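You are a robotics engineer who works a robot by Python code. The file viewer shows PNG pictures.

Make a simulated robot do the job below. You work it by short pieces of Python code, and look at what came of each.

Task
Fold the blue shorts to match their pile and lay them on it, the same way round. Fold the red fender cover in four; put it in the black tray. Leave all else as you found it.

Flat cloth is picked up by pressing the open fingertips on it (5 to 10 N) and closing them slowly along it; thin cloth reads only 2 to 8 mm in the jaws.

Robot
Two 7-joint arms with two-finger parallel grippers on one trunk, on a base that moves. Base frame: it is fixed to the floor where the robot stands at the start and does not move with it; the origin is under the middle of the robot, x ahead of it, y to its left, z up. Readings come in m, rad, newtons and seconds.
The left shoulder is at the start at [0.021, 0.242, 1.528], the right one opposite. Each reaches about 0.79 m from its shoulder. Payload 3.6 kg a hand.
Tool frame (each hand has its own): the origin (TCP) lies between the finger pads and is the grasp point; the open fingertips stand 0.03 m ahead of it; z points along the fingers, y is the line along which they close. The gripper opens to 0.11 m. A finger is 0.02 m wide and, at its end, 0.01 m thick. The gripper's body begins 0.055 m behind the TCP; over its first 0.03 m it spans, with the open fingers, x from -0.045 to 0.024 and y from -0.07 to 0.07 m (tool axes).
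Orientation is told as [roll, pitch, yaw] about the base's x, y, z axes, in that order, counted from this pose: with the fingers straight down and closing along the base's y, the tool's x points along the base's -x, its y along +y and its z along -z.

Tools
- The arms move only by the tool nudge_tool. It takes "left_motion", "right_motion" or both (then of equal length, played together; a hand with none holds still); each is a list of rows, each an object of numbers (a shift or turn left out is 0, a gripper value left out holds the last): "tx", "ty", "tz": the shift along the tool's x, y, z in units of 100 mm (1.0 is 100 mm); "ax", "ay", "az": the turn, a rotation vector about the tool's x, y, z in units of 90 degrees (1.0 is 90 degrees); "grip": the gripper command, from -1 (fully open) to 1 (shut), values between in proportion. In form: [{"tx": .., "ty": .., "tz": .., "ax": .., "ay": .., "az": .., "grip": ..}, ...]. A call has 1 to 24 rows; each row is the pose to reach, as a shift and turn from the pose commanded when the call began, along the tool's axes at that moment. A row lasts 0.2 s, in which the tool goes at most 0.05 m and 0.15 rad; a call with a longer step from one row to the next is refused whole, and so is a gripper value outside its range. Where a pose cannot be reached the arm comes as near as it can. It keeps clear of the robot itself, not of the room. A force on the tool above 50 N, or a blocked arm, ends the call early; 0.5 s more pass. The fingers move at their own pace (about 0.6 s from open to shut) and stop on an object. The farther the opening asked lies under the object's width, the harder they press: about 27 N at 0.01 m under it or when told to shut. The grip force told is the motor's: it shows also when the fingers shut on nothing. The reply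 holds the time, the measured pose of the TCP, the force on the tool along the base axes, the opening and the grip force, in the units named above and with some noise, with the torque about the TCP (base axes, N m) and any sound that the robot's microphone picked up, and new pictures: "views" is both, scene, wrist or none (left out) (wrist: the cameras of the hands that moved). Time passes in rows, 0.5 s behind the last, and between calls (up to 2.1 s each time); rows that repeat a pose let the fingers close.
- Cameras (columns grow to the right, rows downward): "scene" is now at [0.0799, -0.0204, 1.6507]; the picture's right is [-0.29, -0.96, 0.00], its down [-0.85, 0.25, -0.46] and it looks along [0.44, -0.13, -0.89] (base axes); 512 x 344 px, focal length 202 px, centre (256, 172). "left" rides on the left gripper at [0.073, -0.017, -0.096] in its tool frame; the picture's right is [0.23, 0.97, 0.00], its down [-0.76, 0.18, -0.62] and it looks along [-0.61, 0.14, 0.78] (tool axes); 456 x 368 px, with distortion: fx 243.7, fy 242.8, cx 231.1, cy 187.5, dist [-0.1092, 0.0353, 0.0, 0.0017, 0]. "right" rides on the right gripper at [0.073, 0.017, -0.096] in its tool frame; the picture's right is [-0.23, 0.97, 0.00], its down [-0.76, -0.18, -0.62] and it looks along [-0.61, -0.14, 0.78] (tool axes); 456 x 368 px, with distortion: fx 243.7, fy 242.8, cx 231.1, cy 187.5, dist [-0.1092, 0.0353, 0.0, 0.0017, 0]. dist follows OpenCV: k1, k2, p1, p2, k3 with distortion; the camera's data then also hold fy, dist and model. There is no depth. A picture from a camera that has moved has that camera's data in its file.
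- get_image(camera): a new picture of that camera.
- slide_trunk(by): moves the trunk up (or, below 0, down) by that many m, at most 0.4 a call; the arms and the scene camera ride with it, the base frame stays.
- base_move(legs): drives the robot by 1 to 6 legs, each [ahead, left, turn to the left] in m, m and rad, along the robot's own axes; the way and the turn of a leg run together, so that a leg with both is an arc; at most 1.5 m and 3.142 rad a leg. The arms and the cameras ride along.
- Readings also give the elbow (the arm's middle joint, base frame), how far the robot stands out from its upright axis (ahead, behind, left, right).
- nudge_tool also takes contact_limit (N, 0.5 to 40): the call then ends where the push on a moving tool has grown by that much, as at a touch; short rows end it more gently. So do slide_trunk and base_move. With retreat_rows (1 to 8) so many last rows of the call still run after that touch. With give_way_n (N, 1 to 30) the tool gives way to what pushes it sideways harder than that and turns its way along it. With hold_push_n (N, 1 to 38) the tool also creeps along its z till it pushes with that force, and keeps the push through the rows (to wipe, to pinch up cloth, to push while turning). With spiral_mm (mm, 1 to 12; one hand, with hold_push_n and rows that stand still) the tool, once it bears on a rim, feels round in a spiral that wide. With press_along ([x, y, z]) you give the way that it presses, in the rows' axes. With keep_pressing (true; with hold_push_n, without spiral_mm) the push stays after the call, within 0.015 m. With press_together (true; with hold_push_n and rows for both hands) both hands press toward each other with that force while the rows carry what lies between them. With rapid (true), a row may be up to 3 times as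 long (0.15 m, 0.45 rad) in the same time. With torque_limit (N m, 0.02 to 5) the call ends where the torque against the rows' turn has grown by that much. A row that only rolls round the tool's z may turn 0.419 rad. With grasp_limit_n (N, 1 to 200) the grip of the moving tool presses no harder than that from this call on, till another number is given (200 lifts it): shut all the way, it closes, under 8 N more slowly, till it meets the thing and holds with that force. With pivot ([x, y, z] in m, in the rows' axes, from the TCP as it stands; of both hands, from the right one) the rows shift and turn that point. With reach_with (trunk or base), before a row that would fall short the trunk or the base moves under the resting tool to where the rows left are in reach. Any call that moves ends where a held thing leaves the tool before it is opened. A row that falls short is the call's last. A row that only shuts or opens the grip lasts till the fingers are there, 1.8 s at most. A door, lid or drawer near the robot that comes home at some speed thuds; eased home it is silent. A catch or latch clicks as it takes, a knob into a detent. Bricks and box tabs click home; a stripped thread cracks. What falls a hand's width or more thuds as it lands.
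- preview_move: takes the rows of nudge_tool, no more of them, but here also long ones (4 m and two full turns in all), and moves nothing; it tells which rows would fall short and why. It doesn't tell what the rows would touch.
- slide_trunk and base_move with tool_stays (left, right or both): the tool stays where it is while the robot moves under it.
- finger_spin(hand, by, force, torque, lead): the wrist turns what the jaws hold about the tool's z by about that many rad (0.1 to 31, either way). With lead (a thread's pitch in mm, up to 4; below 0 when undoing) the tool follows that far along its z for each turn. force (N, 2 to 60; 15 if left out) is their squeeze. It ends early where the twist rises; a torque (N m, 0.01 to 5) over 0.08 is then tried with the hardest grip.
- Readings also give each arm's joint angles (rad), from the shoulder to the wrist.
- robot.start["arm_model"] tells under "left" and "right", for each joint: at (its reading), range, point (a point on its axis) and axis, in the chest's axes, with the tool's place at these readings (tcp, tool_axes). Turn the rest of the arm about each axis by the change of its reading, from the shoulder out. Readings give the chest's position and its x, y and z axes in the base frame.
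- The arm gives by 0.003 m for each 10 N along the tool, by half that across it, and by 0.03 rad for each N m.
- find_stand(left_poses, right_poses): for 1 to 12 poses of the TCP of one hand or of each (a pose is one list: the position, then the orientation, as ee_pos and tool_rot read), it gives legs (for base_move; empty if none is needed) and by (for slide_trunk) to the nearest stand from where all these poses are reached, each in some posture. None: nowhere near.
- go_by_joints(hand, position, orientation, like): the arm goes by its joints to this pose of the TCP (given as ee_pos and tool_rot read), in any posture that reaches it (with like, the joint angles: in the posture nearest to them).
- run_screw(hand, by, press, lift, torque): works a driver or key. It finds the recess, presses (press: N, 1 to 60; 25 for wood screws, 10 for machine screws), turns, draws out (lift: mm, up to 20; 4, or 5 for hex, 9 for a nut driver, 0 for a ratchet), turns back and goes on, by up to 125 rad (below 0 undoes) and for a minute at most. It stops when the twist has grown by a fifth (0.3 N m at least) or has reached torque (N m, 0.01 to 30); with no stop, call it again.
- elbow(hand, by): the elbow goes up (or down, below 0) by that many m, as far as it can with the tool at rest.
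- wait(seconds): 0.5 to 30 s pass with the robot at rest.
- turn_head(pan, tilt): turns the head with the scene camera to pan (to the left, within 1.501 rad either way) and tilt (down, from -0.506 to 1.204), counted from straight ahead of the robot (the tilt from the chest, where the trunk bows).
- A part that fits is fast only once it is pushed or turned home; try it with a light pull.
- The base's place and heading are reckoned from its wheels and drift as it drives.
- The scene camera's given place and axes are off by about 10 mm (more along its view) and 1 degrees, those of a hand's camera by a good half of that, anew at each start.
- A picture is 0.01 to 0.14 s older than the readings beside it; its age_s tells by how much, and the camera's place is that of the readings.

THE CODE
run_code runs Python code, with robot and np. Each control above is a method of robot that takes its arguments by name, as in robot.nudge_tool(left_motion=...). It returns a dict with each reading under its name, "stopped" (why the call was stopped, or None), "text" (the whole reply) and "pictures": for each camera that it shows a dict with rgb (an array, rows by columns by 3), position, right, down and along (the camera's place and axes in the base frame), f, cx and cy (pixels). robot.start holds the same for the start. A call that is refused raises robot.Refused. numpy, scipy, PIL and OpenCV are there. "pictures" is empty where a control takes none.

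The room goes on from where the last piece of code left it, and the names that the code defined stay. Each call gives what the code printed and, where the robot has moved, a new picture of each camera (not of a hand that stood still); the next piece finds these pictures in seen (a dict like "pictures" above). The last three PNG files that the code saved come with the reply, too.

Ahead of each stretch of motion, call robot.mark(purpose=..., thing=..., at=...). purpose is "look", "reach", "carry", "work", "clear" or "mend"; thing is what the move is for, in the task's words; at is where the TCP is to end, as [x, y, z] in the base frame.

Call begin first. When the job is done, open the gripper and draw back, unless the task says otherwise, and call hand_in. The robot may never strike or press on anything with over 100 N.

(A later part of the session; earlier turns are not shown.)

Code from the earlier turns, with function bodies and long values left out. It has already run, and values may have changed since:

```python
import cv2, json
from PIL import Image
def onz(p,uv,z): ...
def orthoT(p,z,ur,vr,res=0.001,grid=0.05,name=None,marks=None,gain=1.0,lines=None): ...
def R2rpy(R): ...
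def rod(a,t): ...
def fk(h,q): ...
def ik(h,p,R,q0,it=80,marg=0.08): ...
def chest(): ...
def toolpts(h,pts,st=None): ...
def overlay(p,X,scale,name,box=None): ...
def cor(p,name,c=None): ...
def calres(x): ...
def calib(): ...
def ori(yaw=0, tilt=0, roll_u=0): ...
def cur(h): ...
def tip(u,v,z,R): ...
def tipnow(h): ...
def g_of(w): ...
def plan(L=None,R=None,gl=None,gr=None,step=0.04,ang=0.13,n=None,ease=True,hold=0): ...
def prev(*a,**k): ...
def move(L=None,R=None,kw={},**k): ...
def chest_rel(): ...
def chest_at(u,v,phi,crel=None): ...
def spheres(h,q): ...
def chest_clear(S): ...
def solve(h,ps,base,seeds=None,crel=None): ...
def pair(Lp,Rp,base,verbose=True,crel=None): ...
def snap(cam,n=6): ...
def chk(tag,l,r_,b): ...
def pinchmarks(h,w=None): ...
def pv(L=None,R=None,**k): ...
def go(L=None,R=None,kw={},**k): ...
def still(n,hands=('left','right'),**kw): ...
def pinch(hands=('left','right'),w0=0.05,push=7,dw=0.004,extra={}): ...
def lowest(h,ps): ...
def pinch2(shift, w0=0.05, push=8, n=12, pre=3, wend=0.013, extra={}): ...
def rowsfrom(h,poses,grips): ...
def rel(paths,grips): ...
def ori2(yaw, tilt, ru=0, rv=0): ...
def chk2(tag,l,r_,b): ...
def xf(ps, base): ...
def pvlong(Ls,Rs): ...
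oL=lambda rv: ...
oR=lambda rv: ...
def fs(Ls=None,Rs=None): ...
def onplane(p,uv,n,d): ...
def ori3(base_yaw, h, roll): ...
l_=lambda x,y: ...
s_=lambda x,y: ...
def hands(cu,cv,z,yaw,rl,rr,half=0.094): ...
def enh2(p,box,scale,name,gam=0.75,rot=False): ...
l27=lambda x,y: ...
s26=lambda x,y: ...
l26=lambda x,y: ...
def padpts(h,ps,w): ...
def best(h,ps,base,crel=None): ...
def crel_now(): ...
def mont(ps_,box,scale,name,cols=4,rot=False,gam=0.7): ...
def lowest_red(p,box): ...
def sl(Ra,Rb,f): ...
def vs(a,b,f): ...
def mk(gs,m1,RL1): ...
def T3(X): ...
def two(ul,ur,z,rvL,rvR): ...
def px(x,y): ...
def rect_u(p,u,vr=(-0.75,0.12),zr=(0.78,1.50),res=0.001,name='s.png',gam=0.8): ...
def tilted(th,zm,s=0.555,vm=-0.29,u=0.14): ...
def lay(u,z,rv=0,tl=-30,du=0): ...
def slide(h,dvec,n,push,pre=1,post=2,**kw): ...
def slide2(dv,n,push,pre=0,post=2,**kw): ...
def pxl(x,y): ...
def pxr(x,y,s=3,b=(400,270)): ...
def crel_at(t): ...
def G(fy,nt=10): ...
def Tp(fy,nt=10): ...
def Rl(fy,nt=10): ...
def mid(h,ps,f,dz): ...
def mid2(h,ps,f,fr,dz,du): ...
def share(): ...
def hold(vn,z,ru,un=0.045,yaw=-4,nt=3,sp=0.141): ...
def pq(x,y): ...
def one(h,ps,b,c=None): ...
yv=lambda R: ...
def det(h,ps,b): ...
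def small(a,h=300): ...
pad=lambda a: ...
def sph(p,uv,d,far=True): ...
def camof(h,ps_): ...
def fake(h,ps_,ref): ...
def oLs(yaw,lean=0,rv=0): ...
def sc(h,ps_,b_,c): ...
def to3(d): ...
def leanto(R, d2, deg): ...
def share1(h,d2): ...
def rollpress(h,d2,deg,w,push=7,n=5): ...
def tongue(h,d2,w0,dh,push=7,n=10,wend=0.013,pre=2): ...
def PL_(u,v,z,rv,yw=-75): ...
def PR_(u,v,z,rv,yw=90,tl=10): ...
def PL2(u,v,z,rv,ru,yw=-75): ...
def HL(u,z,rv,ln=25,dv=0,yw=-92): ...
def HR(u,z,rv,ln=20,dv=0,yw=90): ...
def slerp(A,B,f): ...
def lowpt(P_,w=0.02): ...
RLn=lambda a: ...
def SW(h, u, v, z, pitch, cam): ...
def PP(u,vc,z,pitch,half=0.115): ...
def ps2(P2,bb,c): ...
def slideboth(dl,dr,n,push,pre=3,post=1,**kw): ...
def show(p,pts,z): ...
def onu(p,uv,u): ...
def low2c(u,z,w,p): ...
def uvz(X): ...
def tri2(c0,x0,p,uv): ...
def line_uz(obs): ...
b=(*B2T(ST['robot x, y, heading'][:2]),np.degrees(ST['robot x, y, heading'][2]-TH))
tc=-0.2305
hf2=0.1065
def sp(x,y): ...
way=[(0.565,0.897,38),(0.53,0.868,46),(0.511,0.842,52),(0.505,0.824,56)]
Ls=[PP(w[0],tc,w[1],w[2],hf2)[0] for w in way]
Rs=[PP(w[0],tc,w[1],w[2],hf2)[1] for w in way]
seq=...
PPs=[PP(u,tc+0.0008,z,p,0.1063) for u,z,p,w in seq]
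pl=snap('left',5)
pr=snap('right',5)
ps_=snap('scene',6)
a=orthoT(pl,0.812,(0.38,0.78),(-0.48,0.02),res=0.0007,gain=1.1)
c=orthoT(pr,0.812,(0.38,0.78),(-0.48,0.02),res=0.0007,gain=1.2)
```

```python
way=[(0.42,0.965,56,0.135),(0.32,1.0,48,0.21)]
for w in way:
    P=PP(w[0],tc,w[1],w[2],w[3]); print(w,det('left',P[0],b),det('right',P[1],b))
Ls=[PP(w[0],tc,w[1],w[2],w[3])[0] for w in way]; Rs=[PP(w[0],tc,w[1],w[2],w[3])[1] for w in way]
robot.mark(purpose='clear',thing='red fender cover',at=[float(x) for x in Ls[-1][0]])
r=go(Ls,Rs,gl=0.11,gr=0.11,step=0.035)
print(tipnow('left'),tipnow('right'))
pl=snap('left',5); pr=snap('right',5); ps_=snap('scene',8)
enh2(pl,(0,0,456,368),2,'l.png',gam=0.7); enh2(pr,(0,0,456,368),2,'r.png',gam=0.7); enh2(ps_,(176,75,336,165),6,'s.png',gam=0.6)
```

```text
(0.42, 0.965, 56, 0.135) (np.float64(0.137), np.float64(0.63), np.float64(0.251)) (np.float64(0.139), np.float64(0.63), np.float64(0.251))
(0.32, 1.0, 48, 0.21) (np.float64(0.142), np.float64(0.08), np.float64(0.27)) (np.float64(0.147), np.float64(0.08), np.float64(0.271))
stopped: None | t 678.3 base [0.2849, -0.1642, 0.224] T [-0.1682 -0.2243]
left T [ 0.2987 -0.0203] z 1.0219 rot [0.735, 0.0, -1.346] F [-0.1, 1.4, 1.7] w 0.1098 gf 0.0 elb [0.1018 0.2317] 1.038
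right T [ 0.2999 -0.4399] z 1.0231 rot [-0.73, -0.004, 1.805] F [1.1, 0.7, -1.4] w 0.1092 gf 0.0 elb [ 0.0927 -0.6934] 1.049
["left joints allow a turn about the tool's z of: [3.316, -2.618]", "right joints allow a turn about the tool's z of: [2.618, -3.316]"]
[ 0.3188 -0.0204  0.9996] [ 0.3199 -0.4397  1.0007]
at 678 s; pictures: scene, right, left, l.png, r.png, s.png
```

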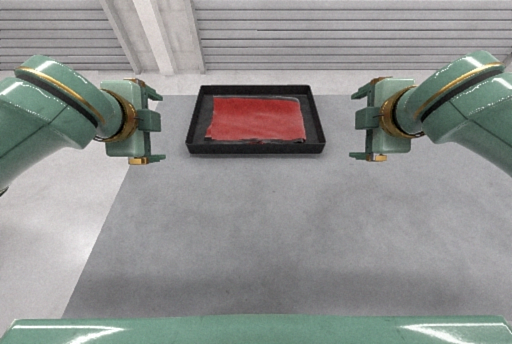

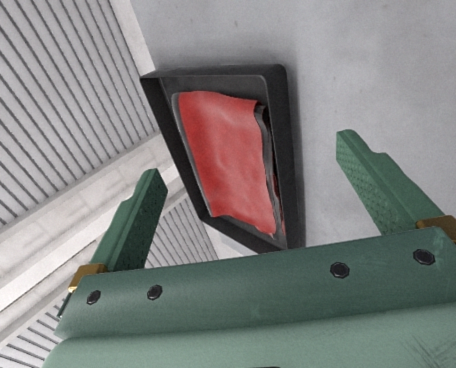

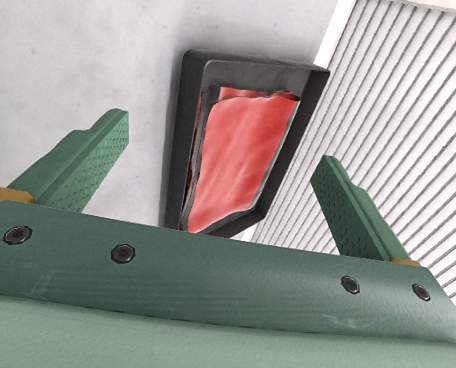

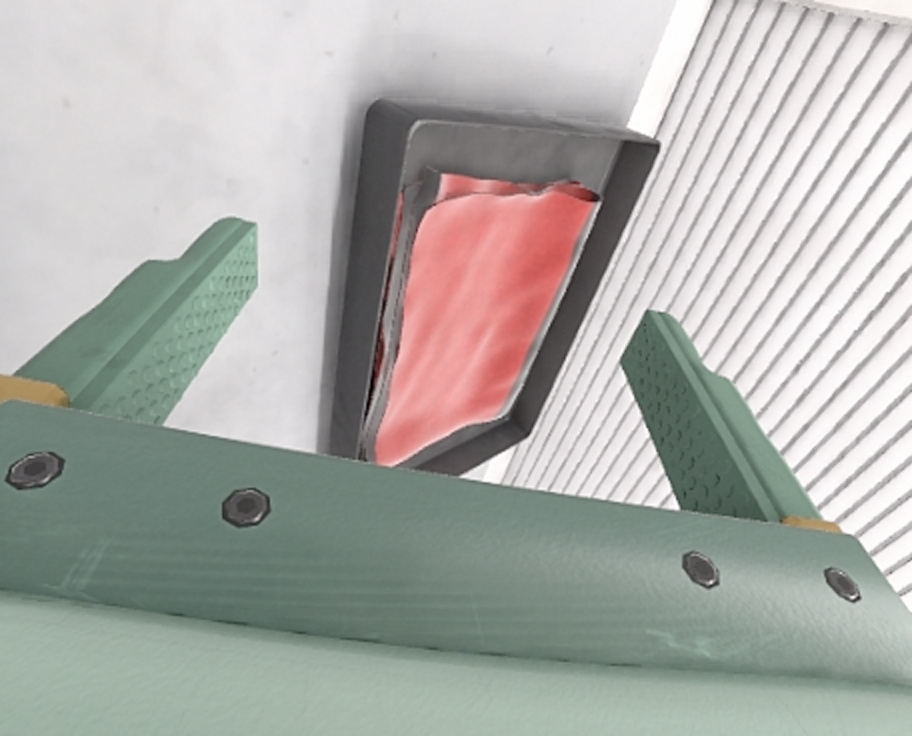

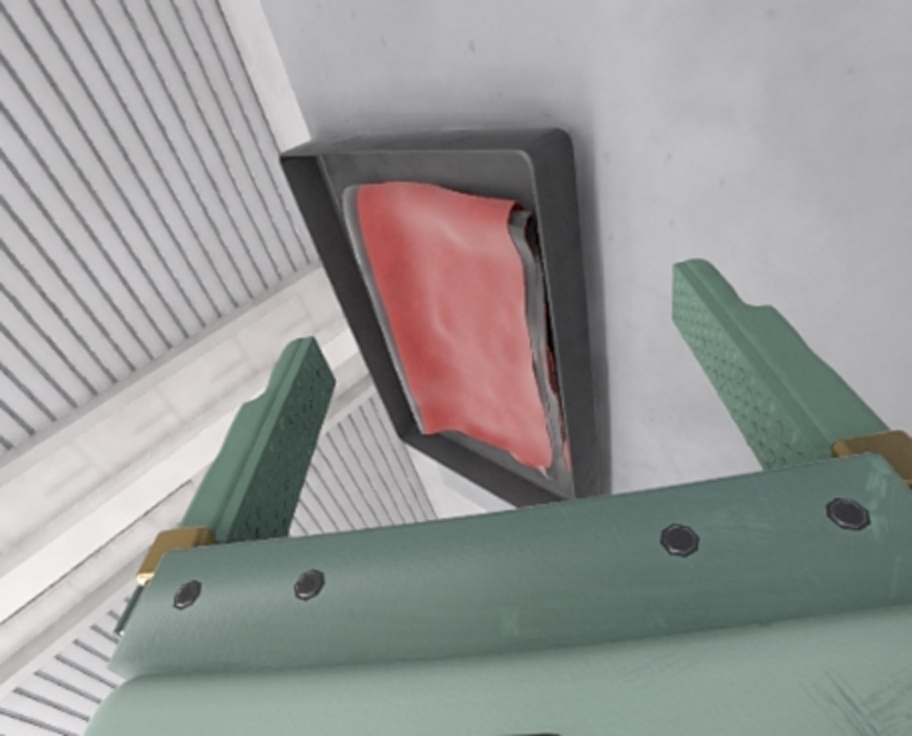

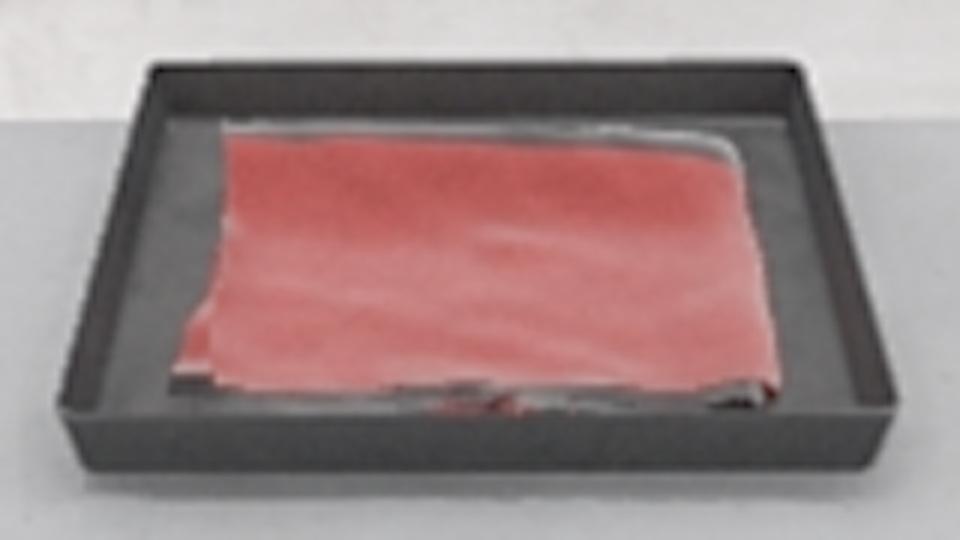

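```python
def zoomrot(p,box,scale,name,k):
    a=p.get('f32',p['rgb']).astype(np.float32)[box[1]:box[3],box[0]:box[2]]
    a=cv2.resize(np.ascontiguousarray(np.rot90(a,k)),None,fx=scale,fy=scale,interpolation=cv2.INTER_CUBIC)
    Image.fromarray((np.clip(a/255,0,1)**0.7*255).astype(np.uint8)).save(name)
zoomrot(pl,(160,70,250,240),6,'l.png',1); zoomrot(pr,(215,85,305,255),6,'r.png',-1)
def sp(x,y): return (176+(x+0.5)/6-0.5,75+(y+0.5)/6-0.5)
print('rim',[np.round(uvz(onz(ps_,sp(*q),0.85)),3) for q in [(60,412),(900,408),(150,63),(805,62)]])
orthoT(ps_,0.815,(0.38,0.80),(-0.50,0.04),res=0.0007,gain=1.4,name='os.png')
```

```text
rim [array([ 0.422, -0.016,  0.85 ]), array([ 0.42 , -0.441,  0.85 ]), array([ 0.73 , -0.017,  0.85 ]), array([ 0.727, -0.443,  0.85 ])]
at 678 s; pictures: l.png, r.png, os.png
```

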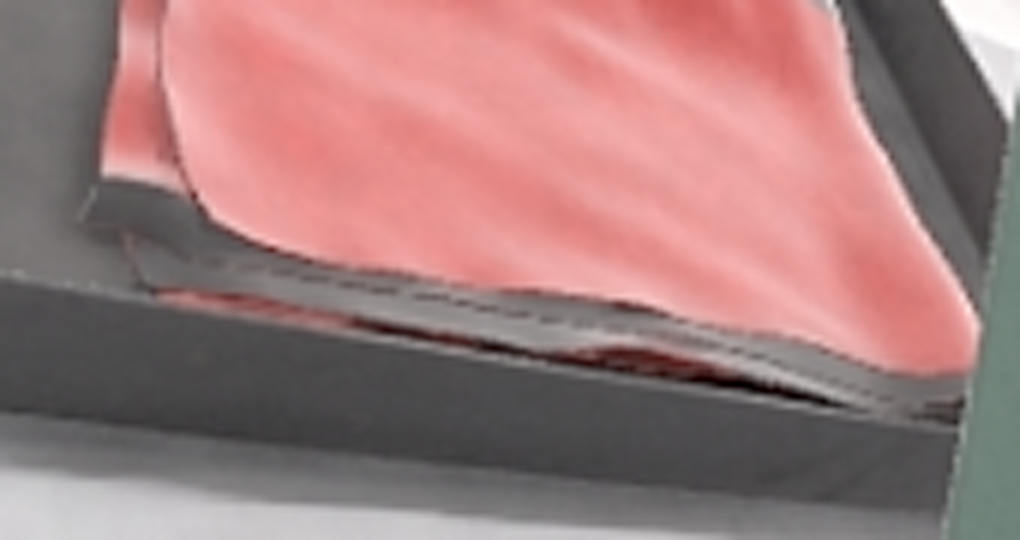

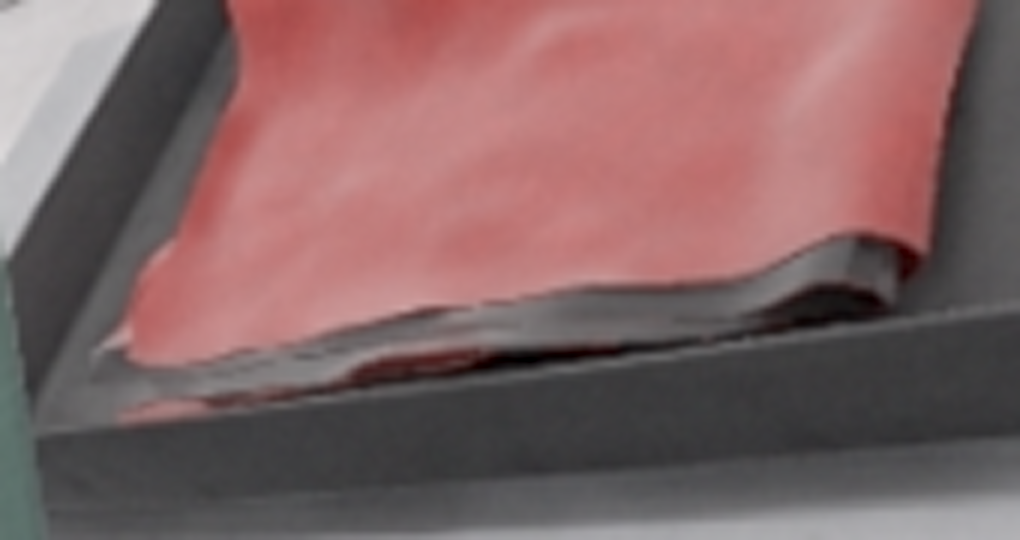

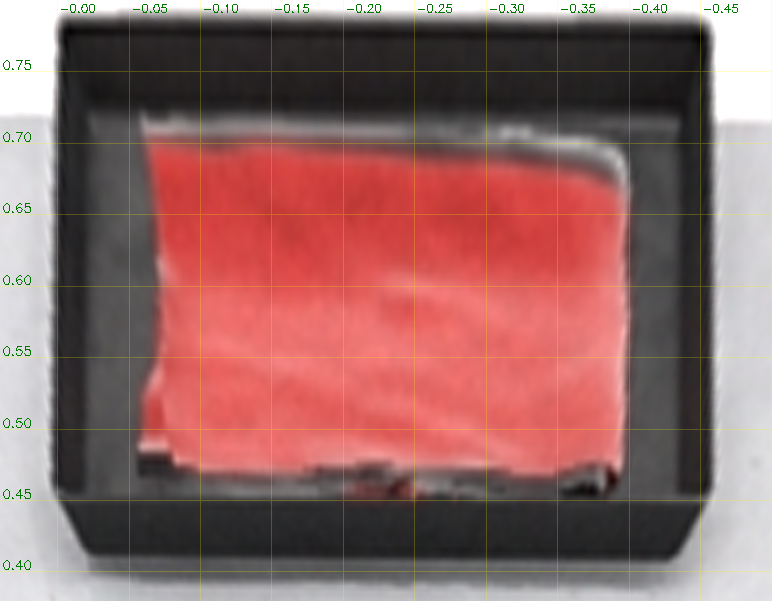

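Request:
hand_in()

```text
Handed in.
```

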